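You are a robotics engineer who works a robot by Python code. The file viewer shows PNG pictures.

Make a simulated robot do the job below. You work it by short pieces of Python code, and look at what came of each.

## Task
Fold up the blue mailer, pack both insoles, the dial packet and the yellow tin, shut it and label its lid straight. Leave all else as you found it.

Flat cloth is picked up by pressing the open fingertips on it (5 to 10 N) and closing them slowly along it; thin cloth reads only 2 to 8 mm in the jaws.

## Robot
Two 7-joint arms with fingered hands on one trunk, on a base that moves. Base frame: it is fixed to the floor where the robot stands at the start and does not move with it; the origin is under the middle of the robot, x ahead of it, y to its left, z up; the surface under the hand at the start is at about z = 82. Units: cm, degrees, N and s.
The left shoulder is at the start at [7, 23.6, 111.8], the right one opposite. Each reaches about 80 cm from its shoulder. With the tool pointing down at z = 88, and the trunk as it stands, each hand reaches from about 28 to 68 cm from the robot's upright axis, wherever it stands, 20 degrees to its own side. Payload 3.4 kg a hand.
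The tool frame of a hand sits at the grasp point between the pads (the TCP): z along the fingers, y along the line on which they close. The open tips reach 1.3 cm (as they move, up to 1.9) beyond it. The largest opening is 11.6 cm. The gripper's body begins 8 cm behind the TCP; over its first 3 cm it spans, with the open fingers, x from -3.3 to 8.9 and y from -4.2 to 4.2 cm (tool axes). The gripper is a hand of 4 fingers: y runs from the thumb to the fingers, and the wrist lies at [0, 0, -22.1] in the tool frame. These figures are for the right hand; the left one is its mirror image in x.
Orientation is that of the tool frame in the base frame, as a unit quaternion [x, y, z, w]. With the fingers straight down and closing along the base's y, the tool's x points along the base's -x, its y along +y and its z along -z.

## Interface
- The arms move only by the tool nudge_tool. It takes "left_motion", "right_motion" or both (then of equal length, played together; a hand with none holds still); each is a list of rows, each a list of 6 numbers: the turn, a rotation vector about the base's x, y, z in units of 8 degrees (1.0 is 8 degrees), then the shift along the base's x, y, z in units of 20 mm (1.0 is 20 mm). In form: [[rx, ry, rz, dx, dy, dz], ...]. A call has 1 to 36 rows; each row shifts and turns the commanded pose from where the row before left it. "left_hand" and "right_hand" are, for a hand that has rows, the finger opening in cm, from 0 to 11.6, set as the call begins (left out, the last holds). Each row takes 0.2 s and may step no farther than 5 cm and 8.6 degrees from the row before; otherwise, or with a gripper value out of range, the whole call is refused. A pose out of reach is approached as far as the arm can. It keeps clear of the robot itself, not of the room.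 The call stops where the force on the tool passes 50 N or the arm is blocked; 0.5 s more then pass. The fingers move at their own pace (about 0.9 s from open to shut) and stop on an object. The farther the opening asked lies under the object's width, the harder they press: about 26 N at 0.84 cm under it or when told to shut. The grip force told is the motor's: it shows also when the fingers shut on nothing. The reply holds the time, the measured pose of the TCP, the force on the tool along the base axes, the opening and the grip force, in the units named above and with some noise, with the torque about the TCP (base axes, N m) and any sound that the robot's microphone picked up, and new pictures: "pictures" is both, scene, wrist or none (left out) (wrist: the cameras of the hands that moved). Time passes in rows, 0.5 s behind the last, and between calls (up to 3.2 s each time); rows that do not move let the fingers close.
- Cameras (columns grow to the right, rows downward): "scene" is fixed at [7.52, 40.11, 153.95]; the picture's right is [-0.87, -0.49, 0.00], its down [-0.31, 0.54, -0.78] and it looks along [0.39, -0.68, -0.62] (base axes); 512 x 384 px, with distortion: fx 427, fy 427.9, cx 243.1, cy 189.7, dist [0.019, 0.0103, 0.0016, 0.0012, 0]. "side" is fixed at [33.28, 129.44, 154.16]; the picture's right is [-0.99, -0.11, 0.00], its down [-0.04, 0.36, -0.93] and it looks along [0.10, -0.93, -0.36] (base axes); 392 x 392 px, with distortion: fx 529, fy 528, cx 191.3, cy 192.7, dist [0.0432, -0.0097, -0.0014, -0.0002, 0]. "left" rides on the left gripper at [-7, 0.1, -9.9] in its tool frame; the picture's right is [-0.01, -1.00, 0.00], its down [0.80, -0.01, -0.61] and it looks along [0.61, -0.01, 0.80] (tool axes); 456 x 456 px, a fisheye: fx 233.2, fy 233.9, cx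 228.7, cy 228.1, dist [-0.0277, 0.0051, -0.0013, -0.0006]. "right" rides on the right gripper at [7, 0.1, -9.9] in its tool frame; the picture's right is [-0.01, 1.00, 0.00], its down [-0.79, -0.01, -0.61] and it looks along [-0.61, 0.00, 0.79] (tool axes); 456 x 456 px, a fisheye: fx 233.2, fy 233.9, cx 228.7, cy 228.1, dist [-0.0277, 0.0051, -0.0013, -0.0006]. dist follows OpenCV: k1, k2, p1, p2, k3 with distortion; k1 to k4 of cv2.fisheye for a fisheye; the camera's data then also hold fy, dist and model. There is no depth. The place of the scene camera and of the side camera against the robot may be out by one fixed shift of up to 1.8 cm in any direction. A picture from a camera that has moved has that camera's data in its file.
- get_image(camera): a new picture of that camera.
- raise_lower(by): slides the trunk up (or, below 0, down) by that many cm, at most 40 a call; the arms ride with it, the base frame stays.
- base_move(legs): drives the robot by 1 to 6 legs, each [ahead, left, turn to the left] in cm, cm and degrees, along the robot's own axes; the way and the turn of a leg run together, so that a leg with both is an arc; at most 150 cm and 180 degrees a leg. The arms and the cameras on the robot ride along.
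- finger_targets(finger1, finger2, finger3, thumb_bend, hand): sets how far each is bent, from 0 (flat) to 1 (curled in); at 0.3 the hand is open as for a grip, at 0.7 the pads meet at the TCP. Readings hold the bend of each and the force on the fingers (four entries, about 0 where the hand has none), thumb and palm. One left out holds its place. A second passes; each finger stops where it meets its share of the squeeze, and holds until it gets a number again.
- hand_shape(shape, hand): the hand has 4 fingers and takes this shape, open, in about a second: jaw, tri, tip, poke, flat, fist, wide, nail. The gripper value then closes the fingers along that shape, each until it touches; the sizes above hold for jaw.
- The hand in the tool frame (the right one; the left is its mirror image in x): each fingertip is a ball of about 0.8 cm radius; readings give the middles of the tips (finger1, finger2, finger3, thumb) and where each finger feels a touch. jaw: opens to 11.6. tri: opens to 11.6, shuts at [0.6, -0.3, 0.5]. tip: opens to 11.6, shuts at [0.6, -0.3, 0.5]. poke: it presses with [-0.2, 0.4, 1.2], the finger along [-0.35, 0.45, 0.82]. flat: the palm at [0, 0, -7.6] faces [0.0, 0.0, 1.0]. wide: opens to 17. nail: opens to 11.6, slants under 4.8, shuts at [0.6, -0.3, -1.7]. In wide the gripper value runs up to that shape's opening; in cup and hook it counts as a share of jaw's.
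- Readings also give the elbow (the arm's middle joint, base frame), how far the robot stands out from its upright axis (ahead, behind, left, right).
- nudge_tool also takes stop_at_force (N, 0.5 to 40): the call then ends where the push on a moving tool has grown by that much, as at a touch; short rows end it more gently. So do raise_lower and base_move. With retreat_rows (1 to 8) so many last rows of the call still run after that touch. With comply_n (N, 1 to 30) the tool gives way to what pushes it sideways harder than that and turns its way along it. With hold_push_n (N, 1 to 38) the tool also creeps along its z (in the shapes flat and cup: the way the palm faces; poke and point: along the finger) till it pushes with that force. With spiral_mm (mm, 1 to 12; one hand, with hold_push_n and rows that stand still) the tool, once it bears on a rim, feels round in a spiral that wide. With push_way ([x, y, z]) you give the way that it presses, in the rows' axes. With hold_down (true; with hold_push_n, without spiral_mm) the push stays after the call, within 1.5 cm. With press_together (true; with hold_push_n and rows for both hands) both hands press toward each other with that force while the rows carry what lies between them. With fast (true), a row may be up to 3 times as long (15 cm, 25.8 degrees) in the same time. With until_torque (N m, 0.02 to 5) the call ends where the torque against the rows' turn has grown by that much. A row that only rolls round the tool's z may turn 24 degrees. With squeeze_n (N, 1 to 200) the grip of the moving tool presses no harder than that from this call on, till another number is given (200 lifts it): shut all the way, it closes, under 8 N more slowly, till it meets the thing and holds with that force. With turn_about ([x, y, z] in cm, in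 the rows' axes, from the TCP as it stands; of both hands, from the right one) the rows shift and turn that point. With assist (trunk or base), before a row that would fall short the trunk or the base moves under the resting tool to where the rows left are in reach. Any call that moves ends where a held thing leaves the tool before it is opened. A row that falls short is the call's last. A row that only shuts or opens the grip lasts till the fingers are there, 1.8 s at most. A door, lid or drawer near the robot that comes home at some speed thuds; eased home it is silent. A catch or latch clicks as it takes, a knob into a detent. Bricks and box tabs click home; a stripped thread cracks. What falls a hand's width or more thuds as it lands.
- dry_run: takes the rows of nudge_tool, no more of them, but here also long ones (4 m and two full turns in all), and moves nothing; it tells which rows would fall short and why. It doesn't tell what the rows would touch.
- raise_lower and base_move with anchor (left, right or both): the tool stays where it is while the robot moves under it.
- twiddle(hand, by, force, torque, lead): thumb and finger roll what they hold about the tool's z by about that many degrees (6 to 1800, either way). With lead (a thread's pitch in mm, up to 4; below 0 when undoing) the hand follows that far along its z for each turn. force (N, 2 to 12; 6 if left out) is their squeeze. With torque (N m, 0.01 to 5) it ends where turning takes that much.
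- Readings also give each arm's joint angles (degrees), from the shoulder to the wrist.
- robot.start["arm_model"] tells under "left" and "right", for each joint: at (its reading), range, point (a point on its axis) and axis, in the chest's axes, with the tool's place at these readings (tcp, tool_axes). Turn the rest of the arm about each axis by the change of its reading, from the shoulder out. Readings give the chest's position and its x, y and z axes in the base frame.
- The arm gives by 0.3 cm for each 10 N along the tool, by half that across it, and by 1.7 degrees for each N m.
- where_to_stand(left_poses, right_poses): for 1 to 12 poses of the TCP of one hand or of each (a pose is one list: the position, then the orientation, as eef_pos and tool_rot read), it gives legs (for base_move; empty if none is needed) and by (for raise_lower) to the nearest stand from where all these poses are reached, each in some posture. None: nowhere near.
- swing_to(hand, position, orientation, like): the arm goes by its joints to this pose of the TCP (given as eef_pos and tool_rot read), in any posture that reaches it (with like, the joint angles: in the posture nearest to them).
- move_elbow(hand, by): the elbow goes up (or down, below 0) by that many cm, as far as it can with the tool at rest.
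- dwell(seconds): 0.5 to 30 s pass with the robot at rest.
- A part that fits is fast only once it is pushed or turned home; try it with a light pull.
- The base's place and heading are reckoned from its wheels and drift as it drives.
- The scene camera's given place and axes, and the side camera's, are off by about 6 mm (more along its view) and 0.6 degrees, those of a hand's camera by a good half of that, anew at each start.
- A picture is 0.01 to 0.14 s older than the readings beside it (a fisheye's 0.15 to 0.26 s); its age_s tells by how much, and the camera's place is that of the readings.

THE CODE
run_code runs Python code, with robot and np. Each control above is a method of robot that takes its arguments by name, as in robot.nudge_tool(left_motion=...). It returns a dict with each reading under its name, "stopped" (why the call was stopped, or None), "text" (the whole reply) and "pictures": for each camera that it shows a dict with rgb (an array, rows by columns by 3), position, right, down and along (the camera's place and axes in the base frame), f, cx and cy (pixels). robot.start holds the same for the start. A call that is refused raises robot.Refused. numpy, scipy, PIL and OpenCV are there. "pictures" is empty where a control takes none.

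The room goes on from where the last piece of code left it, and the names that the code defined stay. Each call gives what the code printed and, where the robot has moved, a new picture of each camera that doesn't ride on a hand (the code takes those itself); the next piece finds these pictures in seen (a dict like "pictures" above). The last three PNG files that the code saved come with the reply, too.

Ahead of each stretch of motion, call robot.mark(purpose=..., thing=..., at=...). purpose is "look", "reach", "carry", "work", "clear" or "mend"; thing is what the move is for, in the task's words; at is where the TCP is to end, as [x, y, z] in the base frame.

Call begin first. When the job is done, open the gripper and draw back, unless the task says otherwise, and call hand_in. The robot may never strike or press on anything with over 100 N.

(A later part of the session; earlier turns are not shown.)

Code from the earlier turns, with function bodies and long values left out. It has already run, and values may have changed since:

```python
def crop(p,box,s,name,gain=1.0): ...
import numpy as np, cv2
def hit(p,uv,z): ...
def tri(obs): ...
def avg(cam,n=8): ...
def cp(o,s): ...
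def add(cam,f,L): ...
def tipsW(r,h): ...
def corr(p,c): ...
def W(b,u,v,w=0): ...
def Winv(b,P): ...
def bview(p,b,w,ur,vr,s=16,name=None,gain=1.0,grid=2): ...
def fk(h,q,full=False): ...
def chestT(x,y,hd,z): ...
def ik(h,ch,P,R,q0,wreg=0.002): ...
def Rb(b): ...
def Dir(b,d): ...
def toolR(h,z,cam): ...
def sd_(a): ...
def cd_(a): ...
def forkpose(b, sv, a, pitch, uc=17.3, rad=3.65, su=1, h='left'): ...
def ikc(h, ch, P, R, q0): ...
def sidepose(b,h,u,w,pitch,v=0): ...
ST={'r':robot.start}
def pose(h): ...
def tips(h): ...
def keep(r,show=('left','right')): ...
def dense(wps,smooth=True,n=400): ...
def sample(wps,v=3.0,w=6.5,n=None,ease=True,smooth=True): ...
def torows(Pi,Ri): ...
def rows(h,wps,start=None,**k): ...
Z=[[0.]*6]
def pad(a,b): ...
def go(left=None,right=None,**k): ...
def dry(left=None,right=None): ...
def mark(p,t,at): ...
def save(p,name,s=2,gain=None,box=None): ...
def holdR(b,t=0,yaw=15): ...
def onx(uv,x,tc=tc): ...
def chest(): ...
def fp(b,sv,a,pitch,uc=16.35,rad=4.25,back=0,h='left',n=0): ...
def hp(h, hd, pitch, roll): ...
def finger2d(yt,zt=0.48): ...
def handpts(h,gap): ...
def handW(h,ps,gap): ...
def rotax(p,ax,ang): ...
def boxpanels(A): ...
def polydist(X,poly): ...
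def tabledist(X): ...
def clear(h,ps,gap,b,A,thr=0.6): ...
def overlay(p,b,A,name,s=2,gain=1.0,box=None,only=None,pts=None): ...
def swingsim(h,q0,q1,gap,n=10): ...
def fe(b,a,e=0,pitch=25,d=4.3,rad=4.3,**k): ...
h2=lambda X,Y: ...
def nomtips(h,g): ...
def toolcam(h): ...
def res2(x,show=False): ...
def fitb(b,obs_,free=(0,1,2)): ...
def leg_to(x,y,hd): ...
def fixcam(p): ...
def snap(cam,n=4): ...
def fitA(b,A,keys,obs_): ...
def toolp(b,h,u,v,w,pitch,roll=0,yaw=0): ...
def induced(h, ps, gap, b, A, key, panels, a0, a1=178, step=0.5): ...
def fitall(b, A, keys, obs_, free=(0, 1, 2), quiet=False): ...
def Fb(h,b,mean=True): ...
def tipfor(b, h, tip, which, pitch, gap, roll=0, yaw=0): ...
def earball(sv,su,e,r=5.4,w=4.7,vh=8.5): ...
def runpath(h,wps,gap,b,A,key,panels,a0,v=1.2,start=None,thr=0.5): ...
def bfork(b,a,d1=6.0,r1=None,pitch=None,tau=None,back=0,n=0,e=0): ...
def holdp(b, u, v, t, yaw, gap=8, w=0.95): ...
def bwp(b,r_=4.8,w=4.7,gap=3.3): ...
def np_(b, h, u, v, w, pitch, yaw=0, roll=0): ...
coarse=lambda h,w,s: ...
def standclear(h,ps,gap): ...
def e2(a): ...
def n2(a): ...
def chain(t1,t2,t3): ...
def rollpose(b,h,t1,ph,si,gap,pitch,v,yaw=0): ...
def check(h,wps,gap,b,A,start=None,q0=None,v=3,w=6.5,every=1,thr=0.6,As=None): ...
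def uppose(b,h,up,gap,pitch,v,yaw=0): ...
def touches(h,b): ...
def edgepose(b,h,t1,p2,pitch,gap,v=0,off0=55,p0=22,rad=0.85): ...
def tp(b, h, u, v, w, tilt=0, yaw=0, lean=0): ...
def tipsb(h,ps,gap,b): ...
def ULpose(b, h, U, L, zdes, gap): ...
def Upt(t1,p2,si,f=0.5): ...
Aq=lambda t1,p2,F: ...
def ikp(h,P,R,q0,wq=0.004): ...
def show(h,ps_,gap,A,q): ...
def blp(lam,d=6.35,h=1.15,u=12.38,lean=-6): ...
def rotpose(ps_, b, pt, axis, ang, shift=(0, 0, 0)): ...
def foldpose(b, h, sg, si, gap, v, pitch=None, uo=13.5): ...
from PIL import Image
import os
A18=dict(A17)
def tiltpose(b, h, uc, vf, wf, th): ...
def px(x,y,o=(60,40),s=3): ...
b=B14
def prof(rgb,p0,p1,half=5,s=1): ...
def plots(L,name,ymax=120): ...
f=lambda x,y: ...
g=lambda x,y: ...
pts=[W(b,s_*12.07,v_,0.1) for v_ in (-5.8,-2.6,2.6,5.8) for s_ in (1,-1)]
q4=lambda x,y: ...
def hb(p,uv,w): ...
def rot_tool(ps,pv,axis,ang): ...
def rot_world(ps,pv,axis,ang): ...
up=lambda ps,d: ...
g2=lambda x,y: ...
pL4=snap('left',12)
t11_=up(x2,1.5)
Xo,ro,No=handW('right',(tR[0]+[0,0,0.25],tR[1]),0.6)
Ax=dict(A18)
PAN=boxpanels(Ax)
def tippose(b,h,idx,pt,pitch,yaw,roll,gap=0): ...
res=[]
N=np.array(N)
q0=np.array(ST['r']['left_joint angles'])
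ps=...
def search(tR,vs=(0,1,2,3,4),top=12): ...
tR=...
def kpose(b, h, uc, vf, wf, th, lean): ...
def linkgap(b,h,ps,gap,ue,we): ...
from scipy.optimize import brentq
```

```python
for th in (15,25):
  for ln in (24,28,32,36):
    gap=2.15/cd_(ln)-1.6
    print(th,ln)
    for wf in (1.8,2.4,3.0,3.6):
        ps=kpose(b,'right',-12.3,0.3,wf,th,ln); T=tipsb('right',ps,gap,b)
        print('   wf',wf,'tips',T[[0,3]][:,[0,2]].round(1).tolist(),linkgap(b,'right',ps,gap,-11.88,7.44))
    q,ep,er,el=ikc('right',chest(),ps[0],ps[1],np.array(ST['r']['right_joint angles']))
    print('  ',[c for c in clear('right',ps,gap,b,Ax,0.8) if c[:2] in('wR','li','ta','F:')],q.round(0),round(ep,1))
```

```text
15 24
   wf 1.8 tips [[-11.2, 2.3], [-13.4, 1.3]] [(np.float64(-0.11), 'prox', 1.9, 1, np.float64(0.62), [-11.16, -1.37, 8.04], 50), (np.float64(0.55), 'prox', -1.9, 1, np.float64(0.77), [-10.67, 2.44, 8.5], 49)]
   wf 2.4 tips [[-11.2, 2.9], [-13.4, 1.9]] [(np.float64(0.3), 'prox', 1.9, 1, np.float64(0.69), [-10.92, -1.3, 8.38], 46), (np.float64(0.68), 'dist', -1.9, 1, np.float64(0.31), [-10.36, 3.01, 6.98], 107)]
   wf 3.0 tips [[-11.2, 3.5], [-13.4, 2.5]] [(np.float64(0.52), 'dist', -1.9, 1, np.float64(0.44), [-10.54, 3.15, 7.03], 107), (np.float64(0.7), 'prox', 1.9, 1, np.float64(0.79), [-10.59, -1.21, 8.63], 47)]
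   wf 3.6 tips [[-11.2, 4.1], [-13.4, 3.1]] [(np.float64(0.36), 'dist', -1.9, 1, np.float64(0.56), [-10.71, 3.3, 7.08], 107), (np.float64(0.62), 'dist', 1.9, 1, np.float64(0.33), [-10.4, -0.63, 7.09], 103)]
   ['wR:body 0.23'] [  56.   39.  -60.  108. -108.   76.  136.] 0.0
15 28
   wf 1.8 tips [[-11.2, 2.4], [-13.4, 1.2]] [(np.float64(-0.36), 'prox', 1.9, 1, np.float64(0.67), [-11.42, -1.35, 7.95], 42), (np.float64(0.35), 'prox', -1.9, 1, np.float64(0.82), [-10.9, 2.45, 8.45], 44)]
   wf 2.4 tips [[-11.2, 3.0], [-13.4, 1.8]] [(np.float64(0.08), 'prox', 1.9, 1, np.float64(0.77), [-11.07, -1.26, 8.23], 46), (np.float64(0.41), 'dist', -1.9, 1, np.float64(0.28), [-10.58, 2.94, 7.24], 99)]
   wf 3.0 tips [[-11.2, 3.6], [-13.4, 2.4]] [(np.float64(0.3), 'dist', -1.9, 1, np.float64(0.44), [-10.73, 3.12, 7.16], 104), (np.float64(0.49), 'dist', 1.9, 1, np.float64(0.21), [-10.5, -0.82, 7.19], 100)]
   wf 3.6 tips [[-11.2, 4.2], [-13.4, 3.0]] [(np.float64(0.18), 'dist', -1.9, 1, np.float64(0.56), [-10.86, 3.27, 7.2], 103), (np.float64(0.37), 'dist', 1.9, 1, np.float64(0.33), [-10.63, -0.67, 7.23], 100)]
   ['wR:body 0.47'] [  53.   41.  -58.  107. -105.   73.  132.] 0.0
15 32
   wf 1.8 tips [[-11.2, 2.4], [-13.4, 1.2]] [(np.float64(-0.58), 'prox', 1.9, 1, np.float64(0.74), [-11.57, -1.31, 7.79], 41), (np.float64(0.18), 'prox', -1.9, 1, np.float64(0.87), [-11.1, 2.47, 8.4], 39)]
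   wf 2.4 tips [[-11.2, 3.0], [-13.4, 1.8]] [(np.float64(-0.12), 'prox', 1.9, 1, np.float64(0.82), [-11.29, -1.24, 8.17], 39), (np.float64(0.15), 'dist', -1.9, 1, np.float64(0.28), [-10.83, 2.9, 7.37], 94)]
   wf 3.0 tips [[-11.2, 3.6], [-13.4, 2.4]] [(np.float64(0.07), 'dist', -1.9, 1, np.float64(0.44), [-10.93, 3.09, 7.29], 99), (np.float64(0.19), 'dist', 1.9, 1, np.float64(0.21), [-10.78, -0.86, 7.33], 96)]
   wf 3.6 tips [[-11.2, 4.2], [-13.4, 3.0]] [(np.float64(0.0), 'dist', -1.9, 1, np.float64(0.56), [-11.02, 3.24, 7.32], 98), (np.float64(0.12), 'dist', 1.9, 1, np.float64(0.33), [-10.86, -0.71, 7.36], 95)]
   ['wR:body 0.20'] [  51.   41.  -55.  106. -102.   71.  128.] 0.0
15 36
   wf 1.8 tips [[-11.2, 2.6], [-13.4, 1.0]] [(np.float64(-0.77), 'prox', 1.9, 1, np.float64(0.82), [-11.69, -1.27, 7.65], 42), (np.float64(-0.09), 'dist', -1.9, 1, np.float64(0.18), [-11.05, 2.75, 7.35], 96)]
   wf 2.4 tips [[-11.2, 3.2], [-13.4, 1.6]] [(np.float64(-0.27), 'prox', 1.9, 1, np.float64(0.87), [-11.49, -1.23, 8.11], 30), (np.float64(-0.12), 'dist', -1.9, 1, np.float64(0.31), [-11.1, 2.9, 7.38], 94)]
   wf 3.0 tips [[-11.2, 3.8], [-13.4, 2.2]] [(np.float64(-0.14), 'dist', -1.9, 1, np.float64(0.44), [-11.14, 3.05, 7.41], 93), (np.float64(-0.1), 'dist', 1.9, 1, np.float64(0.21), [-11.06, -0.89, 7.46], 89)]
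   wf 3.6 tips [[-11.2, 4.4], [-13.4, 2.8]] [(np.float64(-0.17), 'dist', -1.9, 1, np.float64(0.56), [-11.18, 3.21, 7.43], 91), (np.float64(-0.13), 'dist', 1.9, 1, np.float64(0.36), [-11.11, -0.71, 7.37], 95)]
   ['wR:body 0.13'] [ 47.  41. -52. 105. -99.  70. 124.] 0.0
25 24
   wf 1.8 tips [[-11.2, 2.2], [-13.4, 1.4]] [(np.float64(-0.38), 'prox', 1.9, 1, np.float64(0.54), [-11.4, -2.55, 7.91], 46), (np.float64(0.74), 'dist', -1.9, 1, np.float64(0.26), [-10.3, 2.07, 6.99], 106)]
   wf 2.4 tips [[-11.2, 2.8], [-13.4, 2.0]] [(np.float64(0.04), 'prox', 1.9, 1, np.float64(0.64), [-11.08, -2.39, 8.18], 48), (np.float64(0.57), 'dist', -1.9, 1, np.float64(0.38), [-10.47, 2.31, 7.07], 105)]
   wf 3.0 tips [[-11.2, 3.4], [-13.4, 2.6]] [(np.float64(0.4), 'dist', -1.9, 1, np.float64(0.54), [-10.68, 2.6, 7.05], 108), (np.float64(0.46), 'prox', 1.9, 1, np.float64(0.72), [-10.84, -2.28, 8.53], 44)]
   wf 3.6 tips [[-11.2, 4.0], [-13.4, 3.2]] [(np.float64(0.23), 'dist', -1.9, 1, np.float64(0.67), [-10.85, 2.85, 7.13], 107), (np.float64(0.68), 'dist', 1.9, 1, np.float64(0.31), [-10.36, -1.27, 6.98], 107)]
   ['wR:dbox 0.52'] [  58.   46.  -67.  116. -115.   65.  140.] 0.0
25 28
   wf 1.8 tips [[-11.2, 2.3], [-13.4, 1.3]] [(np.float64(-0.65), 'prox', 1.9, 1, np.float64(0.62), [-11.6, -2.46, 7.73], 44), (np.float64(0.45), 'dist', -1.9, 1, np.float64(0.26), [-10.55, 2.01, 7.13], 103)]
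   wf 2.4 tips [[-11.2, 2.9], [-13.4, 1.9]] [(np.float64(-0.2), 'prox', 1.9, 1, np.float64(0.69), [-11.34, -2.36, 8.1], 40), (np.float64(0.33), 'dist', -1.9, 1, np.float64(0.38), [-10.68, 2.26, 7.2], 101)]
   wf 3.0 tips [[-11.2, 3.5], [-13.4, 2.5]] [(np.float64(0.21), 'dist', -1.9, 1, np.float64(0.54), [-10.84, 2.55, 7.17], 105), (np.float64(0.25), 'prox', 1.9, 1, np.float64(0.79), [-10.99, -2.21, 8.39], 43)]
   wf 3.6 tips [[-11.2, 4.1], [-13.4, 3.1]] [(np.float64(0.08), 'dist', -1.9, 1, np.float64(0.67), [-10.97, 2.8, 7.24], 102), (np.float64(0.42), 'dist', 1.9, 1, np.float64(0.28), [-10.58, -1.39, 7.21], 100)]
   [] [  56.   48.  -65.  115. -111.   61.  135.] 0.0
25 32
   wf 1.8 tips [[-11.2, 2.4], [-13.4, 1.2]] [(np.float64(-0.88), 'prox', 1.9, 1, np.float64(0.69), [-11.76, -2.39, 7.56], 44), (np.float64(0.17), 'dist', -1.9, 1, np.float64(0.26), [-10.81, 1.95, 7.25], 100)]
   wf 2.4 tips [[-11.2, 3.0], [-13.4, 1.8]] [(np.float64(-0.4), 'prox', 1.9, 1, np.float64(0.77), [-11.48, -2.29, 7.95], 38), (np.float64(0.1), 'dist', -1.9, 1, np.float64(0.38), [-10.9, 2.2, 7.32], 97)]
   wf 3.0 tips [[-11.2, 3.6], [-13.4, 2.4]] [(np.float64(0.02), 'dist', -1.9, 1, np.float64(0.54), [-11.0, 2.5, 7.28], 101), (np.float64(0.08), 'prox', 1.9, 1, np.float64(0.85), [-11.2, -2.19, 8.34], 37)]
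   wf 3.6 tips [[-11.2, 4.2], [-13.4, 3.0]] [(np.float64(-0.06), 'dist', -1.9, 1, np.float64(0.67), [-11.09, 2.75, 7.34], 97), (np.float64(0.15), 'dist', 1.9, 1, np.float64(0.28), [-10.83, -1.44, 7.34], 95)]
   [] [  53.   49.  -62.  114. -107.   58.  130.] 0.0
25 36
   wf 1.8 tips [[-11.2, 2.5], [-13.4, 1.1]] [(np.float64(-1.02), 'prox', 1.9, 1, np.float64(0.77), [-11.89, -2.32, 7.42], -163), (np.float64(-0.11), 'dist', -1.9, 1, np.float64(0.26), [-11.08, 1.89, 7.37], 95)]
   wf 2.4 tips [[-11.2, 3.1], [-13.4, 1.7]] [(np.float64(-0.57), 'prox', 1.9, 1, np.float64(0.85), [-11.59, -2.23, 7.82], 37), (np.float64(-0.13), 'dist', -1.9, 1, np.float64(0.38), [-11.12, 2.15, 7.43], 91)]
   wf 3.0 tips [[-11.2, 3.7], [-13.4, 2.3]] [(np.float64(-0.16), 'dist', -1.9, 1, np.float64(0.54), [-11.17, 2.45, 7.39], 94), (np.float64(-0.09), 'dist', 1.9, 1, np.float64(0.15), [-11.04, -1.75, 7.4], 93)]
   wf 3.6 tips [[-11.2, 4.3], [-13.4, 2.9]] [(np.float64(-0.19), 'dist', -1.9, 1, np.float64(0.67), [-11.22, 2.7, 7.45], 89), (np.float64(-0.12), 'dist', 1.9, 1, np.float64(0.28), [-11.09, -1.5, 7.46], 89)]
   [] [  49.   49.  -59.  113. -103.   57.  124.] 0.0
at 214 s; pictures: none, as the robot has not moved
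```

```python
uc=-12.0
wps=[kpose(b,'right',uc,0.35,2.9,40,-4),kpose(b,'right',uc,0.3,3.5,32,9),kpose(b,'right',uc-0.05,0.3,3.65,28,28)]
t12_=wps[-1]
rr,q=check('right',wps,1.8,b,Ax,start=t11_,v=1.5,w=7,every=2)
d_=dry(right=rr)
if 'every row' in d_['text']:
    mark('mend','blue mailer, right tabs',t12_[0])
    r=go(right=Z+rr,right_hand=1.8,squeeze_n=12)
    print(Winv(b,tips('right')).round(2)); print(touches('right',b))
    pL5=snap('left',8); pR=snap('right',6); pS=snap('scene',8)
    overlay(pL5,b,Ax,'a.png',6,2.0,(0,190,110,345),only=('base','iR','B'))
    overlay(pR,b,Ax,'b.png',2,2.0,None,only=('F','oR','sR','base')); overlay(pS,b,Ax,'c.png',4,1.4,(0,130,260,384),only=('F','B','base','lid','oR'))
```

```text
[-12.1   1.2   3.6] ['eFR:body -0.14', 'eBR:tip 0.50', 'oR:body -0.47', 'sR:body -0.54', 'iR:body -0.41'] oth 12.0 q [  59.   32.  -83.  125. -164.   92.  167.] e 0.0 0.0 elb [-39. -23.  17.]
[-12.    1.6   4.7] ['eBR:tip 0.43', 'oR:tip 0.12'] oth 12.4 q [  54.   32.  -71.  123. -153.   91.  158.] e 0.0 0.0 elb [-39. -23.  16.]
[-12.1   1.7   4.9] ['eBR:tip 0.42', 'oR:tip 0.12'] oth 13.4 q [  49.   37.  -60.  122. -138.   82.  147.] e 0.0 0.0 elb [-41. -26.  15.]
[-12.2   1.8   4.9] ['eBR:tip 0.33', 'oR:tip 0.03', 'iR:tip 0.56'] oth 14.7 q [  44.   42.  -53.  119. -123.   69.  136.] e 0.0 0.0 elb [-43. -28.  15.]
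[-12.3   1.8   4.9] ['eBR:tip 0.30', 'oR:tip 0.00', 'iR:tip 0.50'] oth 15.0 q [  43.   43.  -52.  118. -119.   67.  132.] e 0.0 0.0 elb [-43. -29.  15.]
dry [7] every row is in reach
right fingertips at the last pose, as now bent (base frame): [[52.0, -8.0, 86.3], [55.3, -8.9, 88.1], [55.5, -10.8, 87.0], [52.2, -10.1, 85.3]]
t 217.9 stopped: None
  | right joints allow a turn about the tool's z of: [70.0, -320.0]
  | stops so far: 1
  left P [56.74, 13.52, 84.64] F [-0.7, -0.2, 7.9] T [-0.23, 0.02, -0.01] gap 0.94 grip 26.2 ff [21.6, 22.9, 25.0, 0.1, 22.7, 0.0] q [68.8, 52.3, -76.4, 119.8, 72.0, -92.8, -19.1]
    left_touch [[-1.83, 0.37, 0.42], [1.67, 0.55, 0.32], [1.97, 0.1, 0.03], [-1.96, 0.05, -0.15]]
  right P [53.62, -9.61, 86.99] F [-0.7, -0.5, 0.3] T [0.01, 0.03, 0.04] gap 1.73 grip 0.1 ff [0.0, 0.1, 0.0, 0.1, 0.0, 0.0] q [57.9, 49.5, -68.9, 118.2, -114.4, 57.1, 138.3]
[[-10.72  -0.     4.36]
 [-10.57   3.36   6.16]
 [-13.54   4.1    4.69]
 [-13.52   0.76   2.8 ]]
Traceback (most recent call last):
  File "code154", line 10, in <module>
    print(Winv(b,tips('right')).round(2)); print(touches('right',b))
                                                 ~~~~~~~^^^^^^^^^^^
KeyError: 'right_touch'
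at 218 s; pictures: scene, side
```

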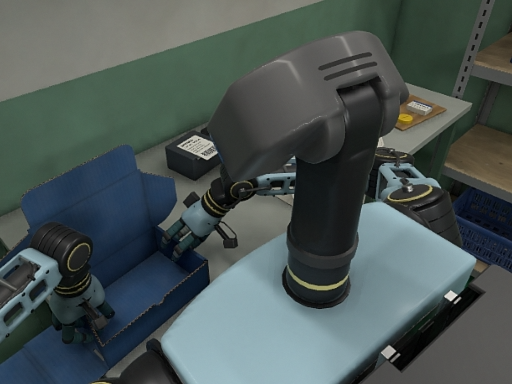

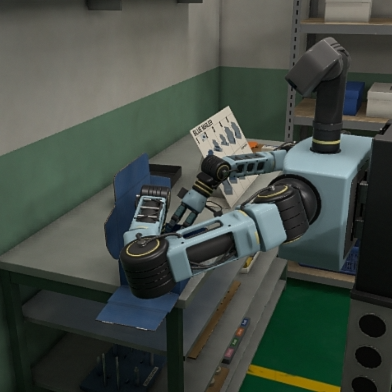

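```python
def touches(h,b):
    P,R=pose(h); T=Winv(b,tips(h)); out=[]
    for i,t in enumerate(ST['r'].get(h+'_touch',[])):
        if t is not None:
            X=Winv(b,P+R@np.array(t)); out.append((i,X.round(2).tolist(),(X-T[i]).round(2).tolist()))
    return out
pL5=snap('left',12); pR=snap('right',8); pS=snap('scene',12)
I1=crop(pL4,(0,225,45,270),16,'t.png',2.6); I2=crop(pL5,(0,225,45,270),16,'t.png',2.6)
J=Image.new('RGB',(1440,720)); J.paste(I1,(0,0)); J.paste(I2,(720,0)); J.save('a.png')
overlay(pR,b,Ax,'b.png',3,2.0,(100,40,456,400),only=('F','oR','sR','base')); crop(pS,(140,205,225,295),11,'c.png',2.0)
```

```text
at 218 s; pictures: a.png, b.png, c.png
```

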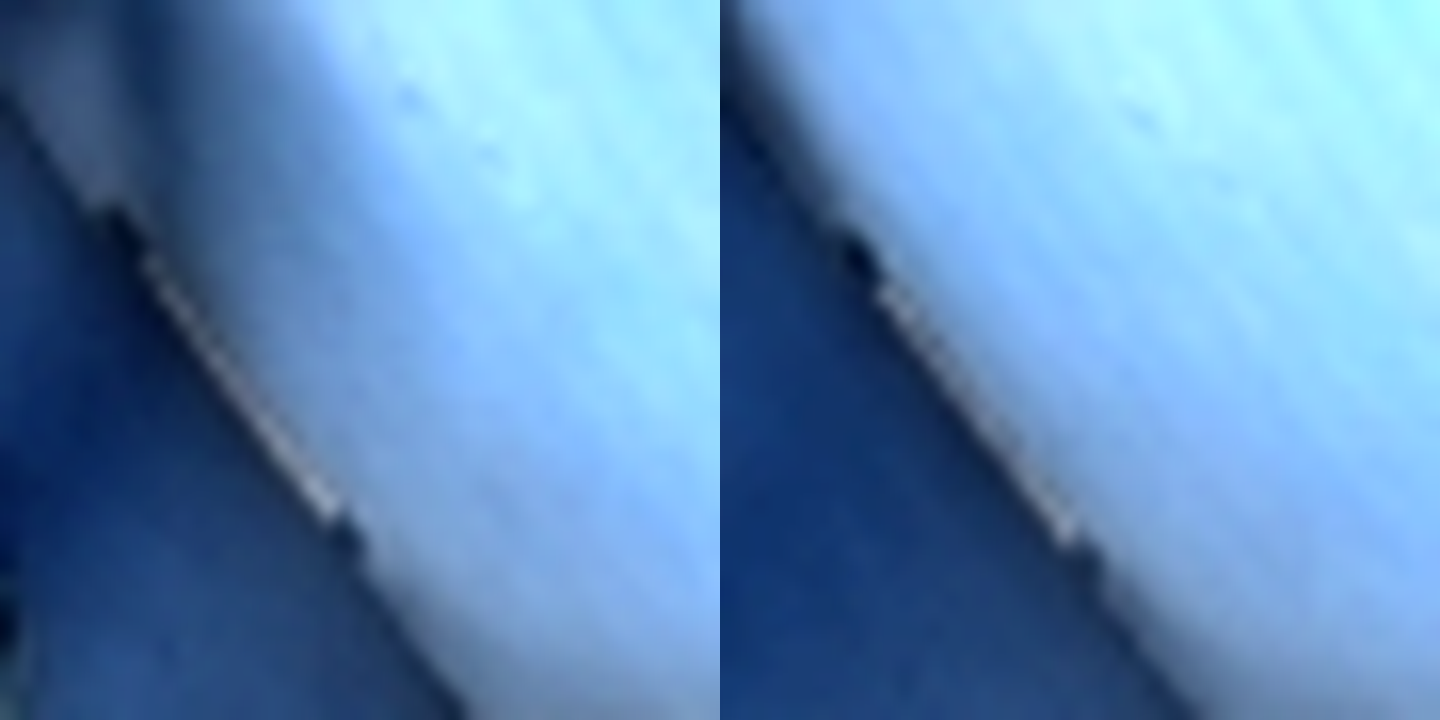

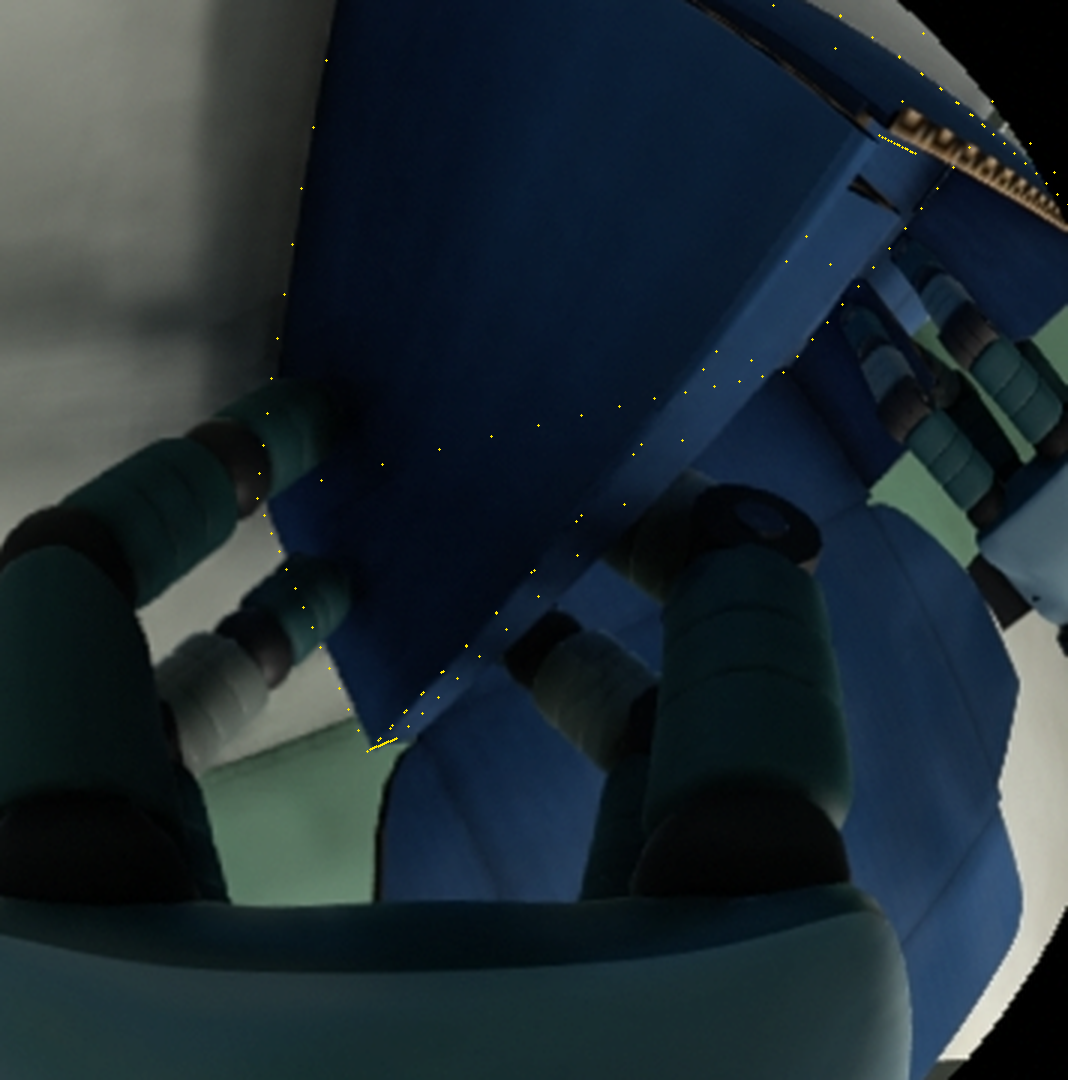

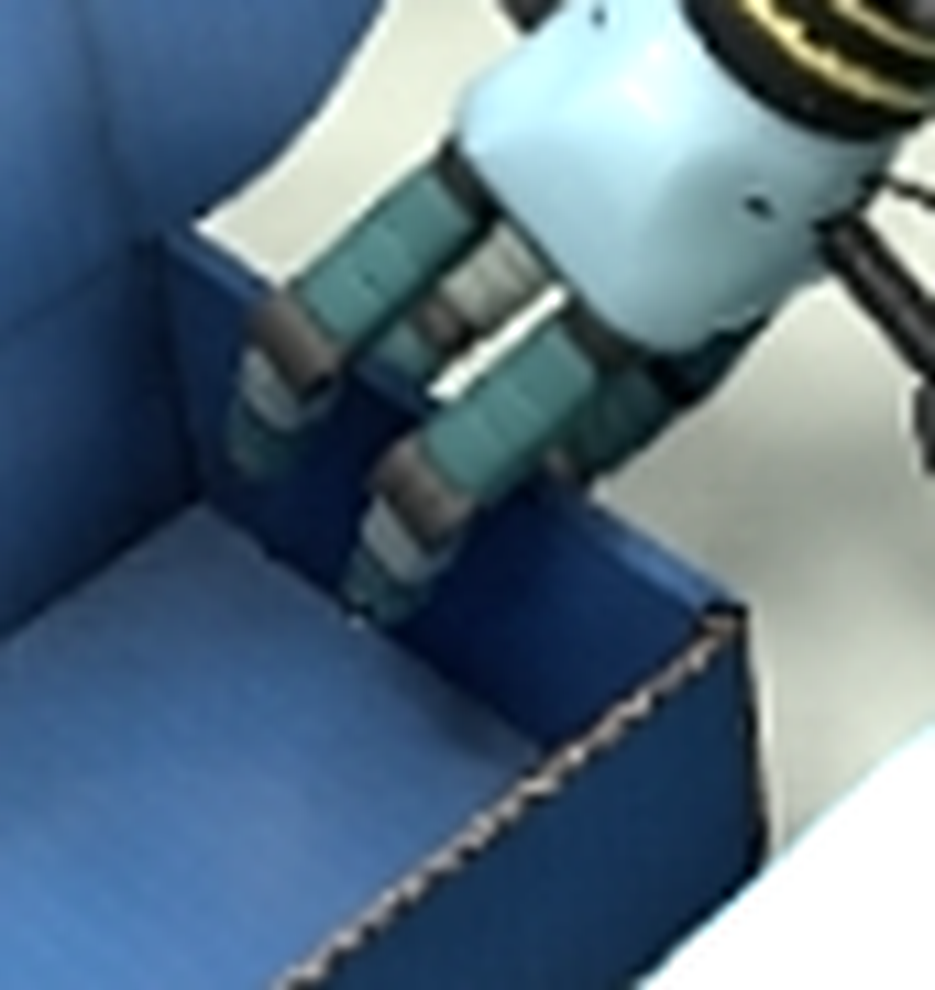

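```python
pR=snap('right',16)
crop(pR,(340,50,456,150),10,'a.png',2.5)
for nm,pp in (('mark a',(100+850/3,40+183/3)),('mark b',(100+897/3,40+210/3)),('corner o',(100+872/3,40+137/3)),('corner i',(100+947/3,40+170/3)),('F top',(100+905/3,40+112/3))):
    print(nm,[hb(pR,pp,w) for w in (7.2,7.44,7.7)])
print(Winv(b,pR['position']))
```

```text
mark a [array([-11.96,  -7.14,   7.2 ]), array([-12.53,  -7.27,   7.44]), array([-13.15,  -7.41,   7.7 ])]
mark b [array([-10.75,  -7.01,   7.2 ]), array([-11.46,  -7.16,   7.44]), array([-12.23,  -7.32,   7.7 ])]
corner o [array([-12.12,  -7.58,   7.2 ]), array([-12.67,  -7.66,   7.44]), array([-13.27,  -7.75,   7.7 ])]
corner i [array([-10.32,  -7.62,   7.2 ]), array([-11.08,  -7.7 ,   7.44]), array([-11.9 ,  -7.78,   7.7 ])]
F top [array([-11.89,  -7.9 ,   7.2 ]), array([-12.47,  -7.94,   7.44]), array([-13.1 ,  -7.99,   7.7 ])]
[-17.03027616  -8.31194458   9.32361188]
at 218 s; pictures: a.png
```

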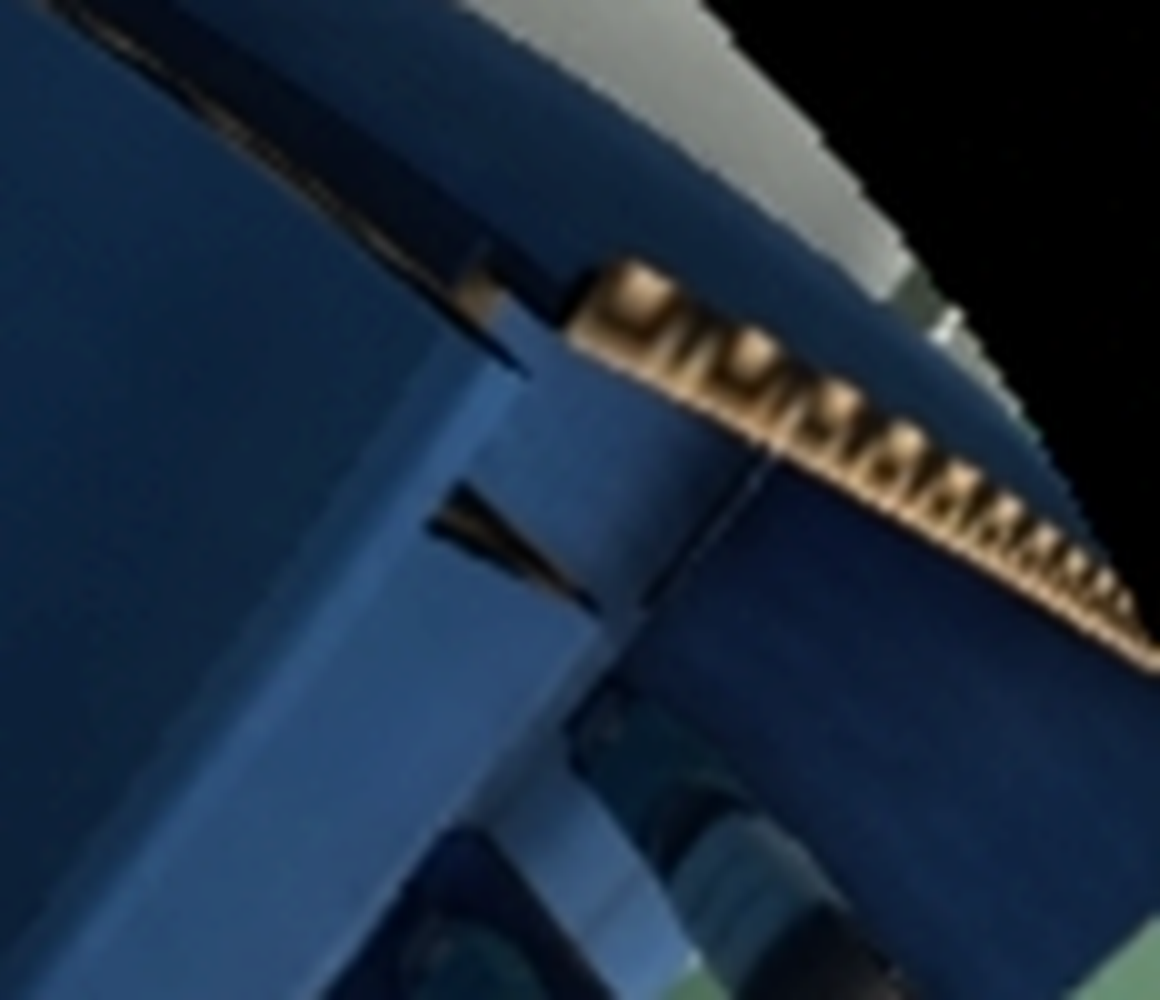

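```python
rr=[[0,0,0,0,0,-0.15]]*2+[[0,0,0,0,0,-0.075]]*9
mark('work','blue mailer, right tabs',t12_[0]+[0,0,-1.0])
r=go(right=rr,right_hand=0,squeeze_n=11,stop_at_force=34)
print(Winv(b,tips('right')).round(2)); print(touches('right',b))
pL6=snap('left',12); pR2=snap('right',8)
I1=crop(pL5,(0,225,45,270),16,'t.png',2.6); I2=crop(pL6,(0,225,45,270),16,'t.png',2.6)
J=Image.new('RGB',(1440,720)); J.paste(I1,(0,0)); J.paste(I2,(720,0)); J.save('a.png')
crop(pR2,(100,20,456,380),3,'b.png',2.2)
```

```text
t 220.8 stopped: None
  | right joints allow a turn about the tool's z of: [80.0, -350.0]
  | stops so far: 1
  left P [56.73, 13.55, 84.63] F [2.1, -0.8, 7.9] T [-0.24, 0.01, 0.02] gap 0.98 grip 26.0 ff [20.6, 22.5, 24.6, 0.1, 21.9, 0.0] q [68.7, 52.2, -76.4, 119.5, 71.9, -92.7, -19.2]
    left_touch [[-1.79, 0.57, 0.33], [1.66, 0.54, 0.41], [2.02, 0.11, -0.03], [-2.05, 0.14, -0.09]]
  right P [53.58, -9.88, 86.1] F [2.5, -4.7, 26.1] T [-0.29, 0.23, -0.09] gap 0.89 grip 11.4 ff [13.8, 12.4, 11.1, 0.0, 18.1, 0.0] q [58.1, 50.0, -70.7, 117.6, -115.5, 55.2, 138.2]
    right_touch [[1.81, 0.77, 0.2], [-1.87, 0.87, 0.18], [-1.82, -0.28, 0.5], [1.83, -0.44, 0.53]]
[[-11.08   0.08   3.21]
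 [-11.05   3.45   5.04]
 [-13.15   3.74   4.41]
 [-13.16   0.6    2.53]]
[(0, [-11.77, 0.21, 3.26], [-0.69, 0.13, 0.05]), (1, [-11.69, 3.4, 5.08], [-0.64, -0.05, 0.04]), (2, [-12.56, 3.75, 4.34], [0.59, 0.02, -0.07]), (3, [-12.69, 0.6, 2.5], [0.47, -0.0, -0.03])]
at 221 s; pictures: scene, side, t.png, a.png, b.png
```

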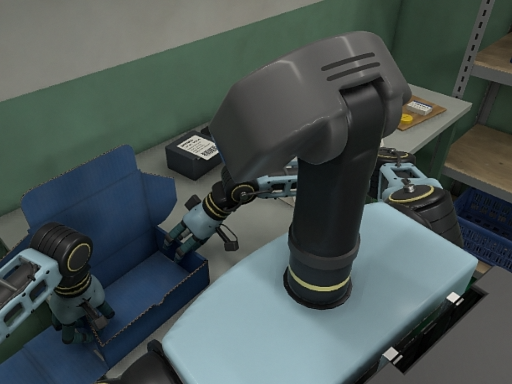

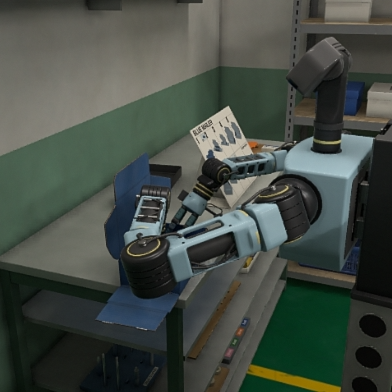

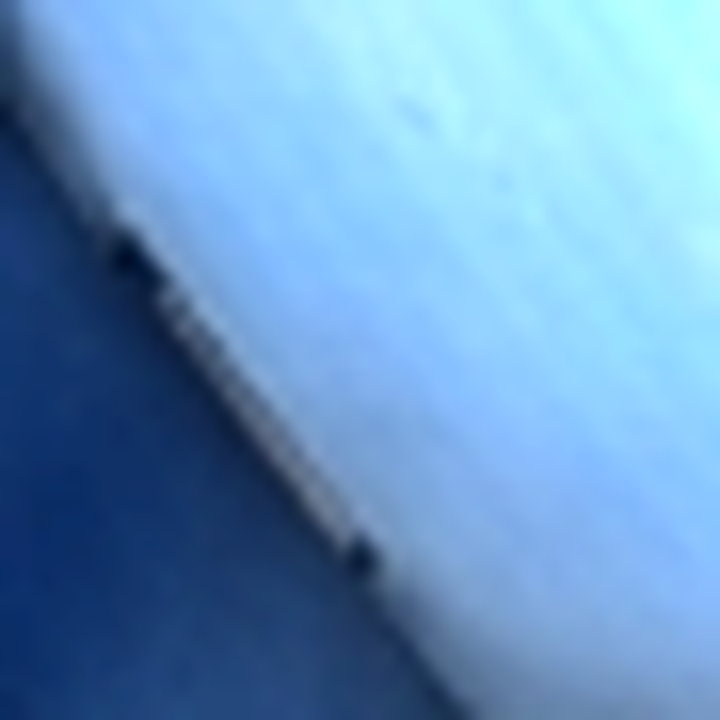

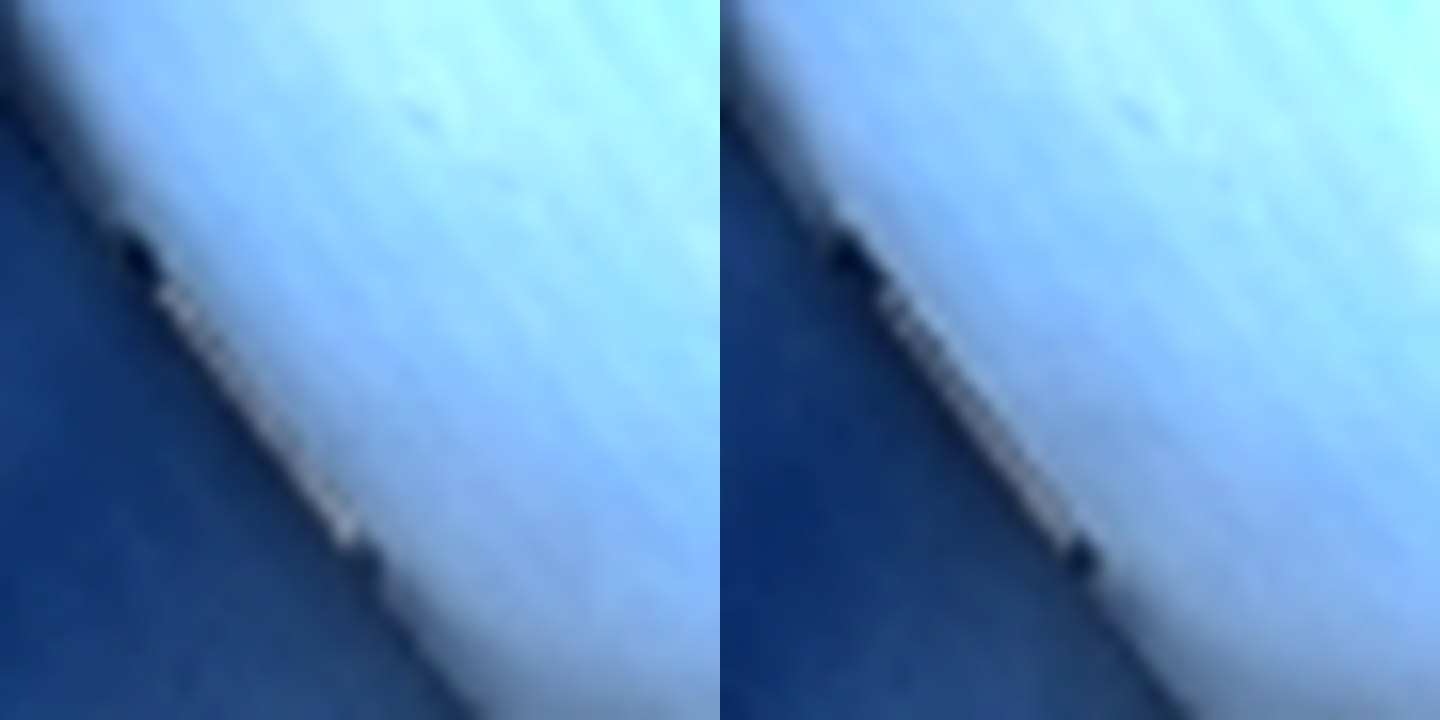

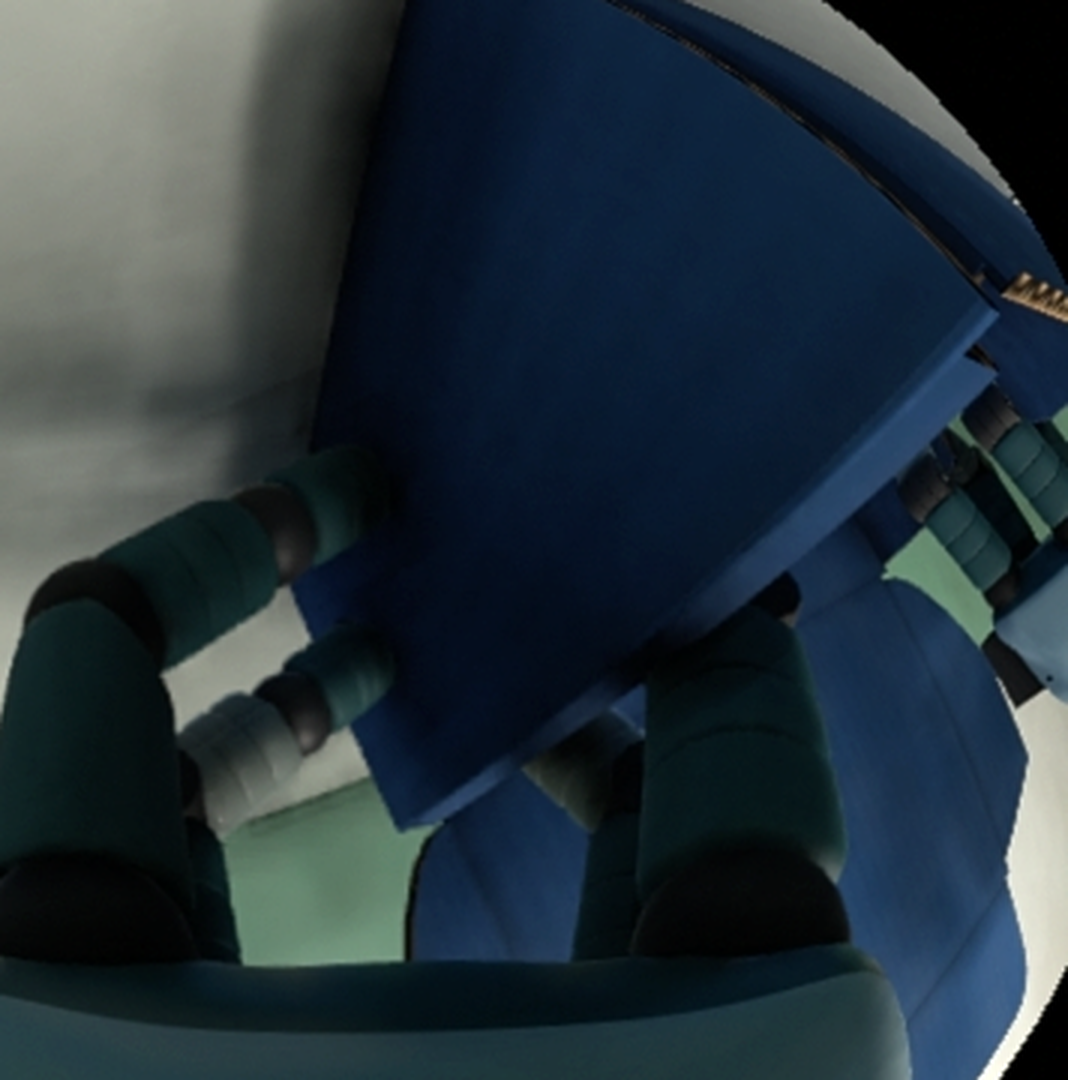

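```python
rr=[[0,0,0,0,0,-0.07]]*6
r=go(right=rr,right_hand=0,squeeze_n=8,stop_at_force=14)
print(Winv(b,tips('right')).round(2)); print(touches('right',b))
pL7=snap('left',12); pR2=snap('right',8)
I1=crop(pL6,(0,225,45,270),16,'t.png',2.6); I2=crop(pL7,(0,225,45,270),16,'t.png',2.6)
J=Image.new('RGB',(1440,720)); J.paste(I1,(0,0)); J.paste(I2,(720,0)); J.save('a.png')
crop(pR2,(100,20,456,380),3,'b.png',2.2)
os.remove('t.png')
```

```text
t 222.6 stopped: None
  | right joints allow a turn about the tool's z of: [80.0, -360.0]
  | heard: click, click
  | stops so far: 1
  left P [56.71, 13.57, 84.63] F [3.6, -0.9, 6.3] T [-0.24, 0.07, 0.06] gap 0.96 grip 25.9 ff [20.7, 22.6, 24.8, 0.1, 21.8, 0.0] q [68.7, 52.2, -76.5, 119.3, 71.9, -92.6, -19.3]
    left_touch [[-1.83, 0.55, 0.39], [1.7, 0.61, 0.4], [2.0, 0.02, 0.01], [-1.99, 0.15, -0.06]]
  right P [53.61, -10.08, 85.65] F [2.3, -4.9, 35.9] T [-0.27, 0.66, -0.29] gap 1.09 grip 8.0 ff [21.4, 8.9, 11.8, 0.1, 15.4, 0.0] q [57.8, 49.6, -70.8, 117.0, -115.6, 55.3, 138.4]
    right_touch [[2.12, 3.09, -4.7], [-1.95, 0.95, 0.3], [-1.83, -0.23, 0.33], [1.82, -0.25, 0.43]]
[[-11.32   0.17   2.93]
 [-11.25   3.54   4.58]
 [-13.35   3.83   3.97]
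 [-13.37   0.6    2.17]]
[(0, [-12.16, -2.56, 7.44], [-0.84, -2.74, 4.51]), (1, [-11.76, 3.59, 4.6], [-0.51, 0.06, 0.02]), (2, [-12.79, 3.75, 4.04], [0.56, -0.08, 0.07]), (3, [-12.75, 0.59, 2.22], [0.62, -0.01, 0.05])]
at 223 s; pictures: scene, side, a.png, b.png
```

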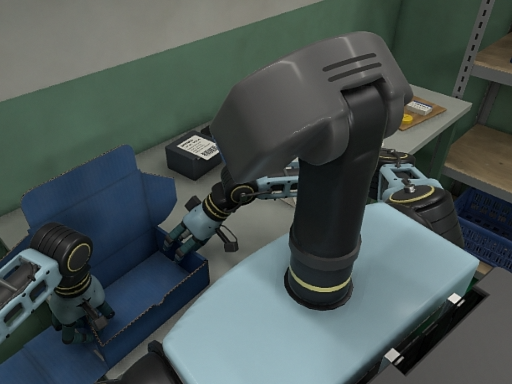

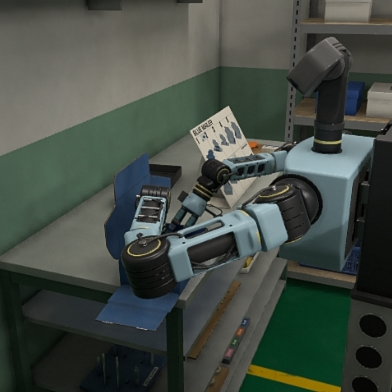

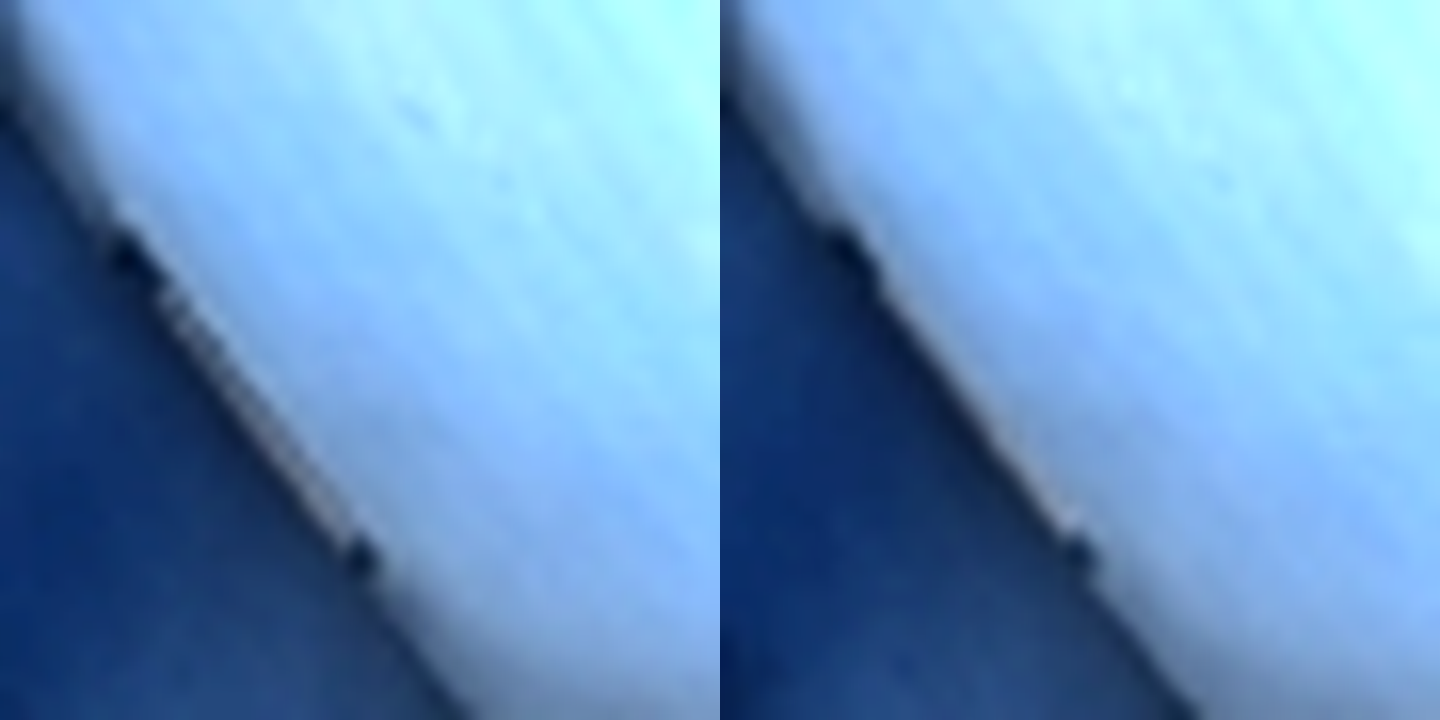

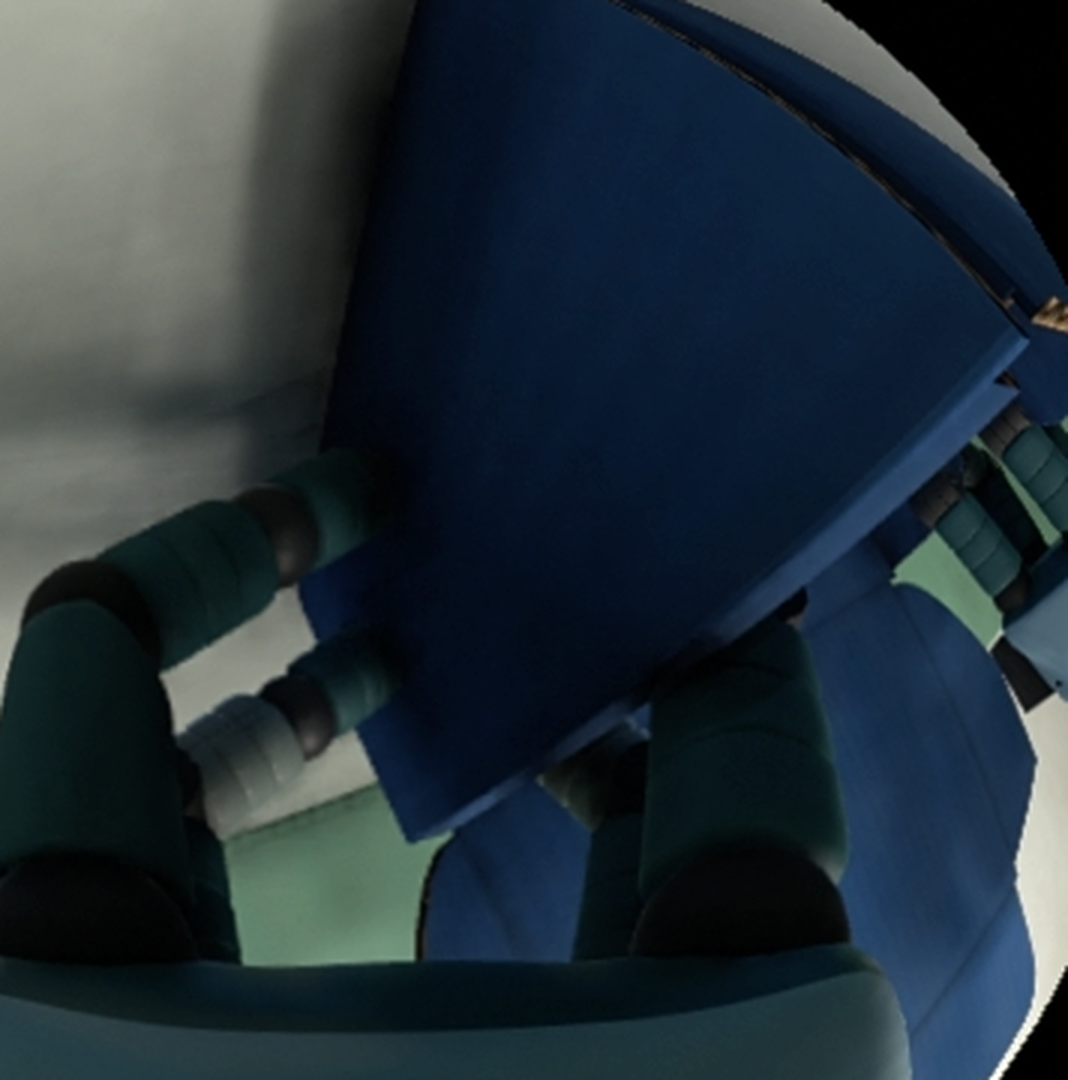

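```python
PL,RL=pose('left'); tR_=up(t12_,-1.95-0.84+0.5)
cmdL=(PL+[0,0,-0.22],RL)
tL=np_(b,'left',12.6,-0.7,8.6,90)
rl=rows('left',[(PL+[0,0,2.0],RL),tL],start=cmdL,v=2.2)
print(len(rl))
mark('clear','blue mailer, left ears',tL[0])
r=go(left=Z+rl,right=[[0,0,0,0,0,0.125]]*2,left_hand=2.0,right_hand=0,squeeze_n=200)
print(touches('right',b))
pL=snap('left',8); pS=snap('scene',8); pR=snap('right',6)
Ax.update(eFL=75,eBL=75,F=86,B=86)
overlay(pL,b,Ax,'a.png',2.5 if False else 3,1.3,(40,0,420,380),only=('F','B','eFL','eBL','base','oL','sL','iL'),pts=pts)
overlay(pS,b,Ax,'b.png',4,1.4,(0,130,260,384),only=('F','B','base','lid','eFL','eBL','oL'))
```

```text
5
t 224.9 stopped: None
  | left joints allow a turn about the tool's z of: [150.0, -190.0]
  | right joints allow a turn about the tool's z of: [80.0, -350.0]
  | stops so far: 1
  left P [56.42, 15.1, 91.16] F [-0.8, -0.3, -0.4] T [0.01, 0.03, -0.01] gap 1.85 grip 0.1 ff [0.1, 0.1, 0.1, 0.0, 0.1, 0.1] q [74.0, 54.0, -69.4, 118.7, 85.1, -101.6, -18.3]
  right P [53.63, -10.08, 85.6] F [2.2, -6.6, 24.9] T [-0.22, 0.35, -0.21] gap 1.15 grip 26.1 ff [31.0, 23.8, 27.2, 0.0, 27.3, 0.0] q [57.7, 49.7, -70.7, 117.2, -115.8, 55.3, 138.5]
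    right_touch [[1.86, 0.89, 0.27], [-1.85, 0.98, 0.33], [-1.81, -0.13, 0.27], [1.82, -0.16, 0.35]]
[(0, [-11.81, 0.26, 2.74], [-0.45, 0.14, -0.09]), (1, [-11.72, 3.53, 4.49], [-0.36, -0.07, -0.08]), (2, [-12.73, 3.71, 4.06], [0.36, -0.05, -0.05]), (3, [-12.71, 0.55, 2.27], [0.56, -0.01, -0.04])]
at 225 s; pictures: scene, side, a.png, b.png
```

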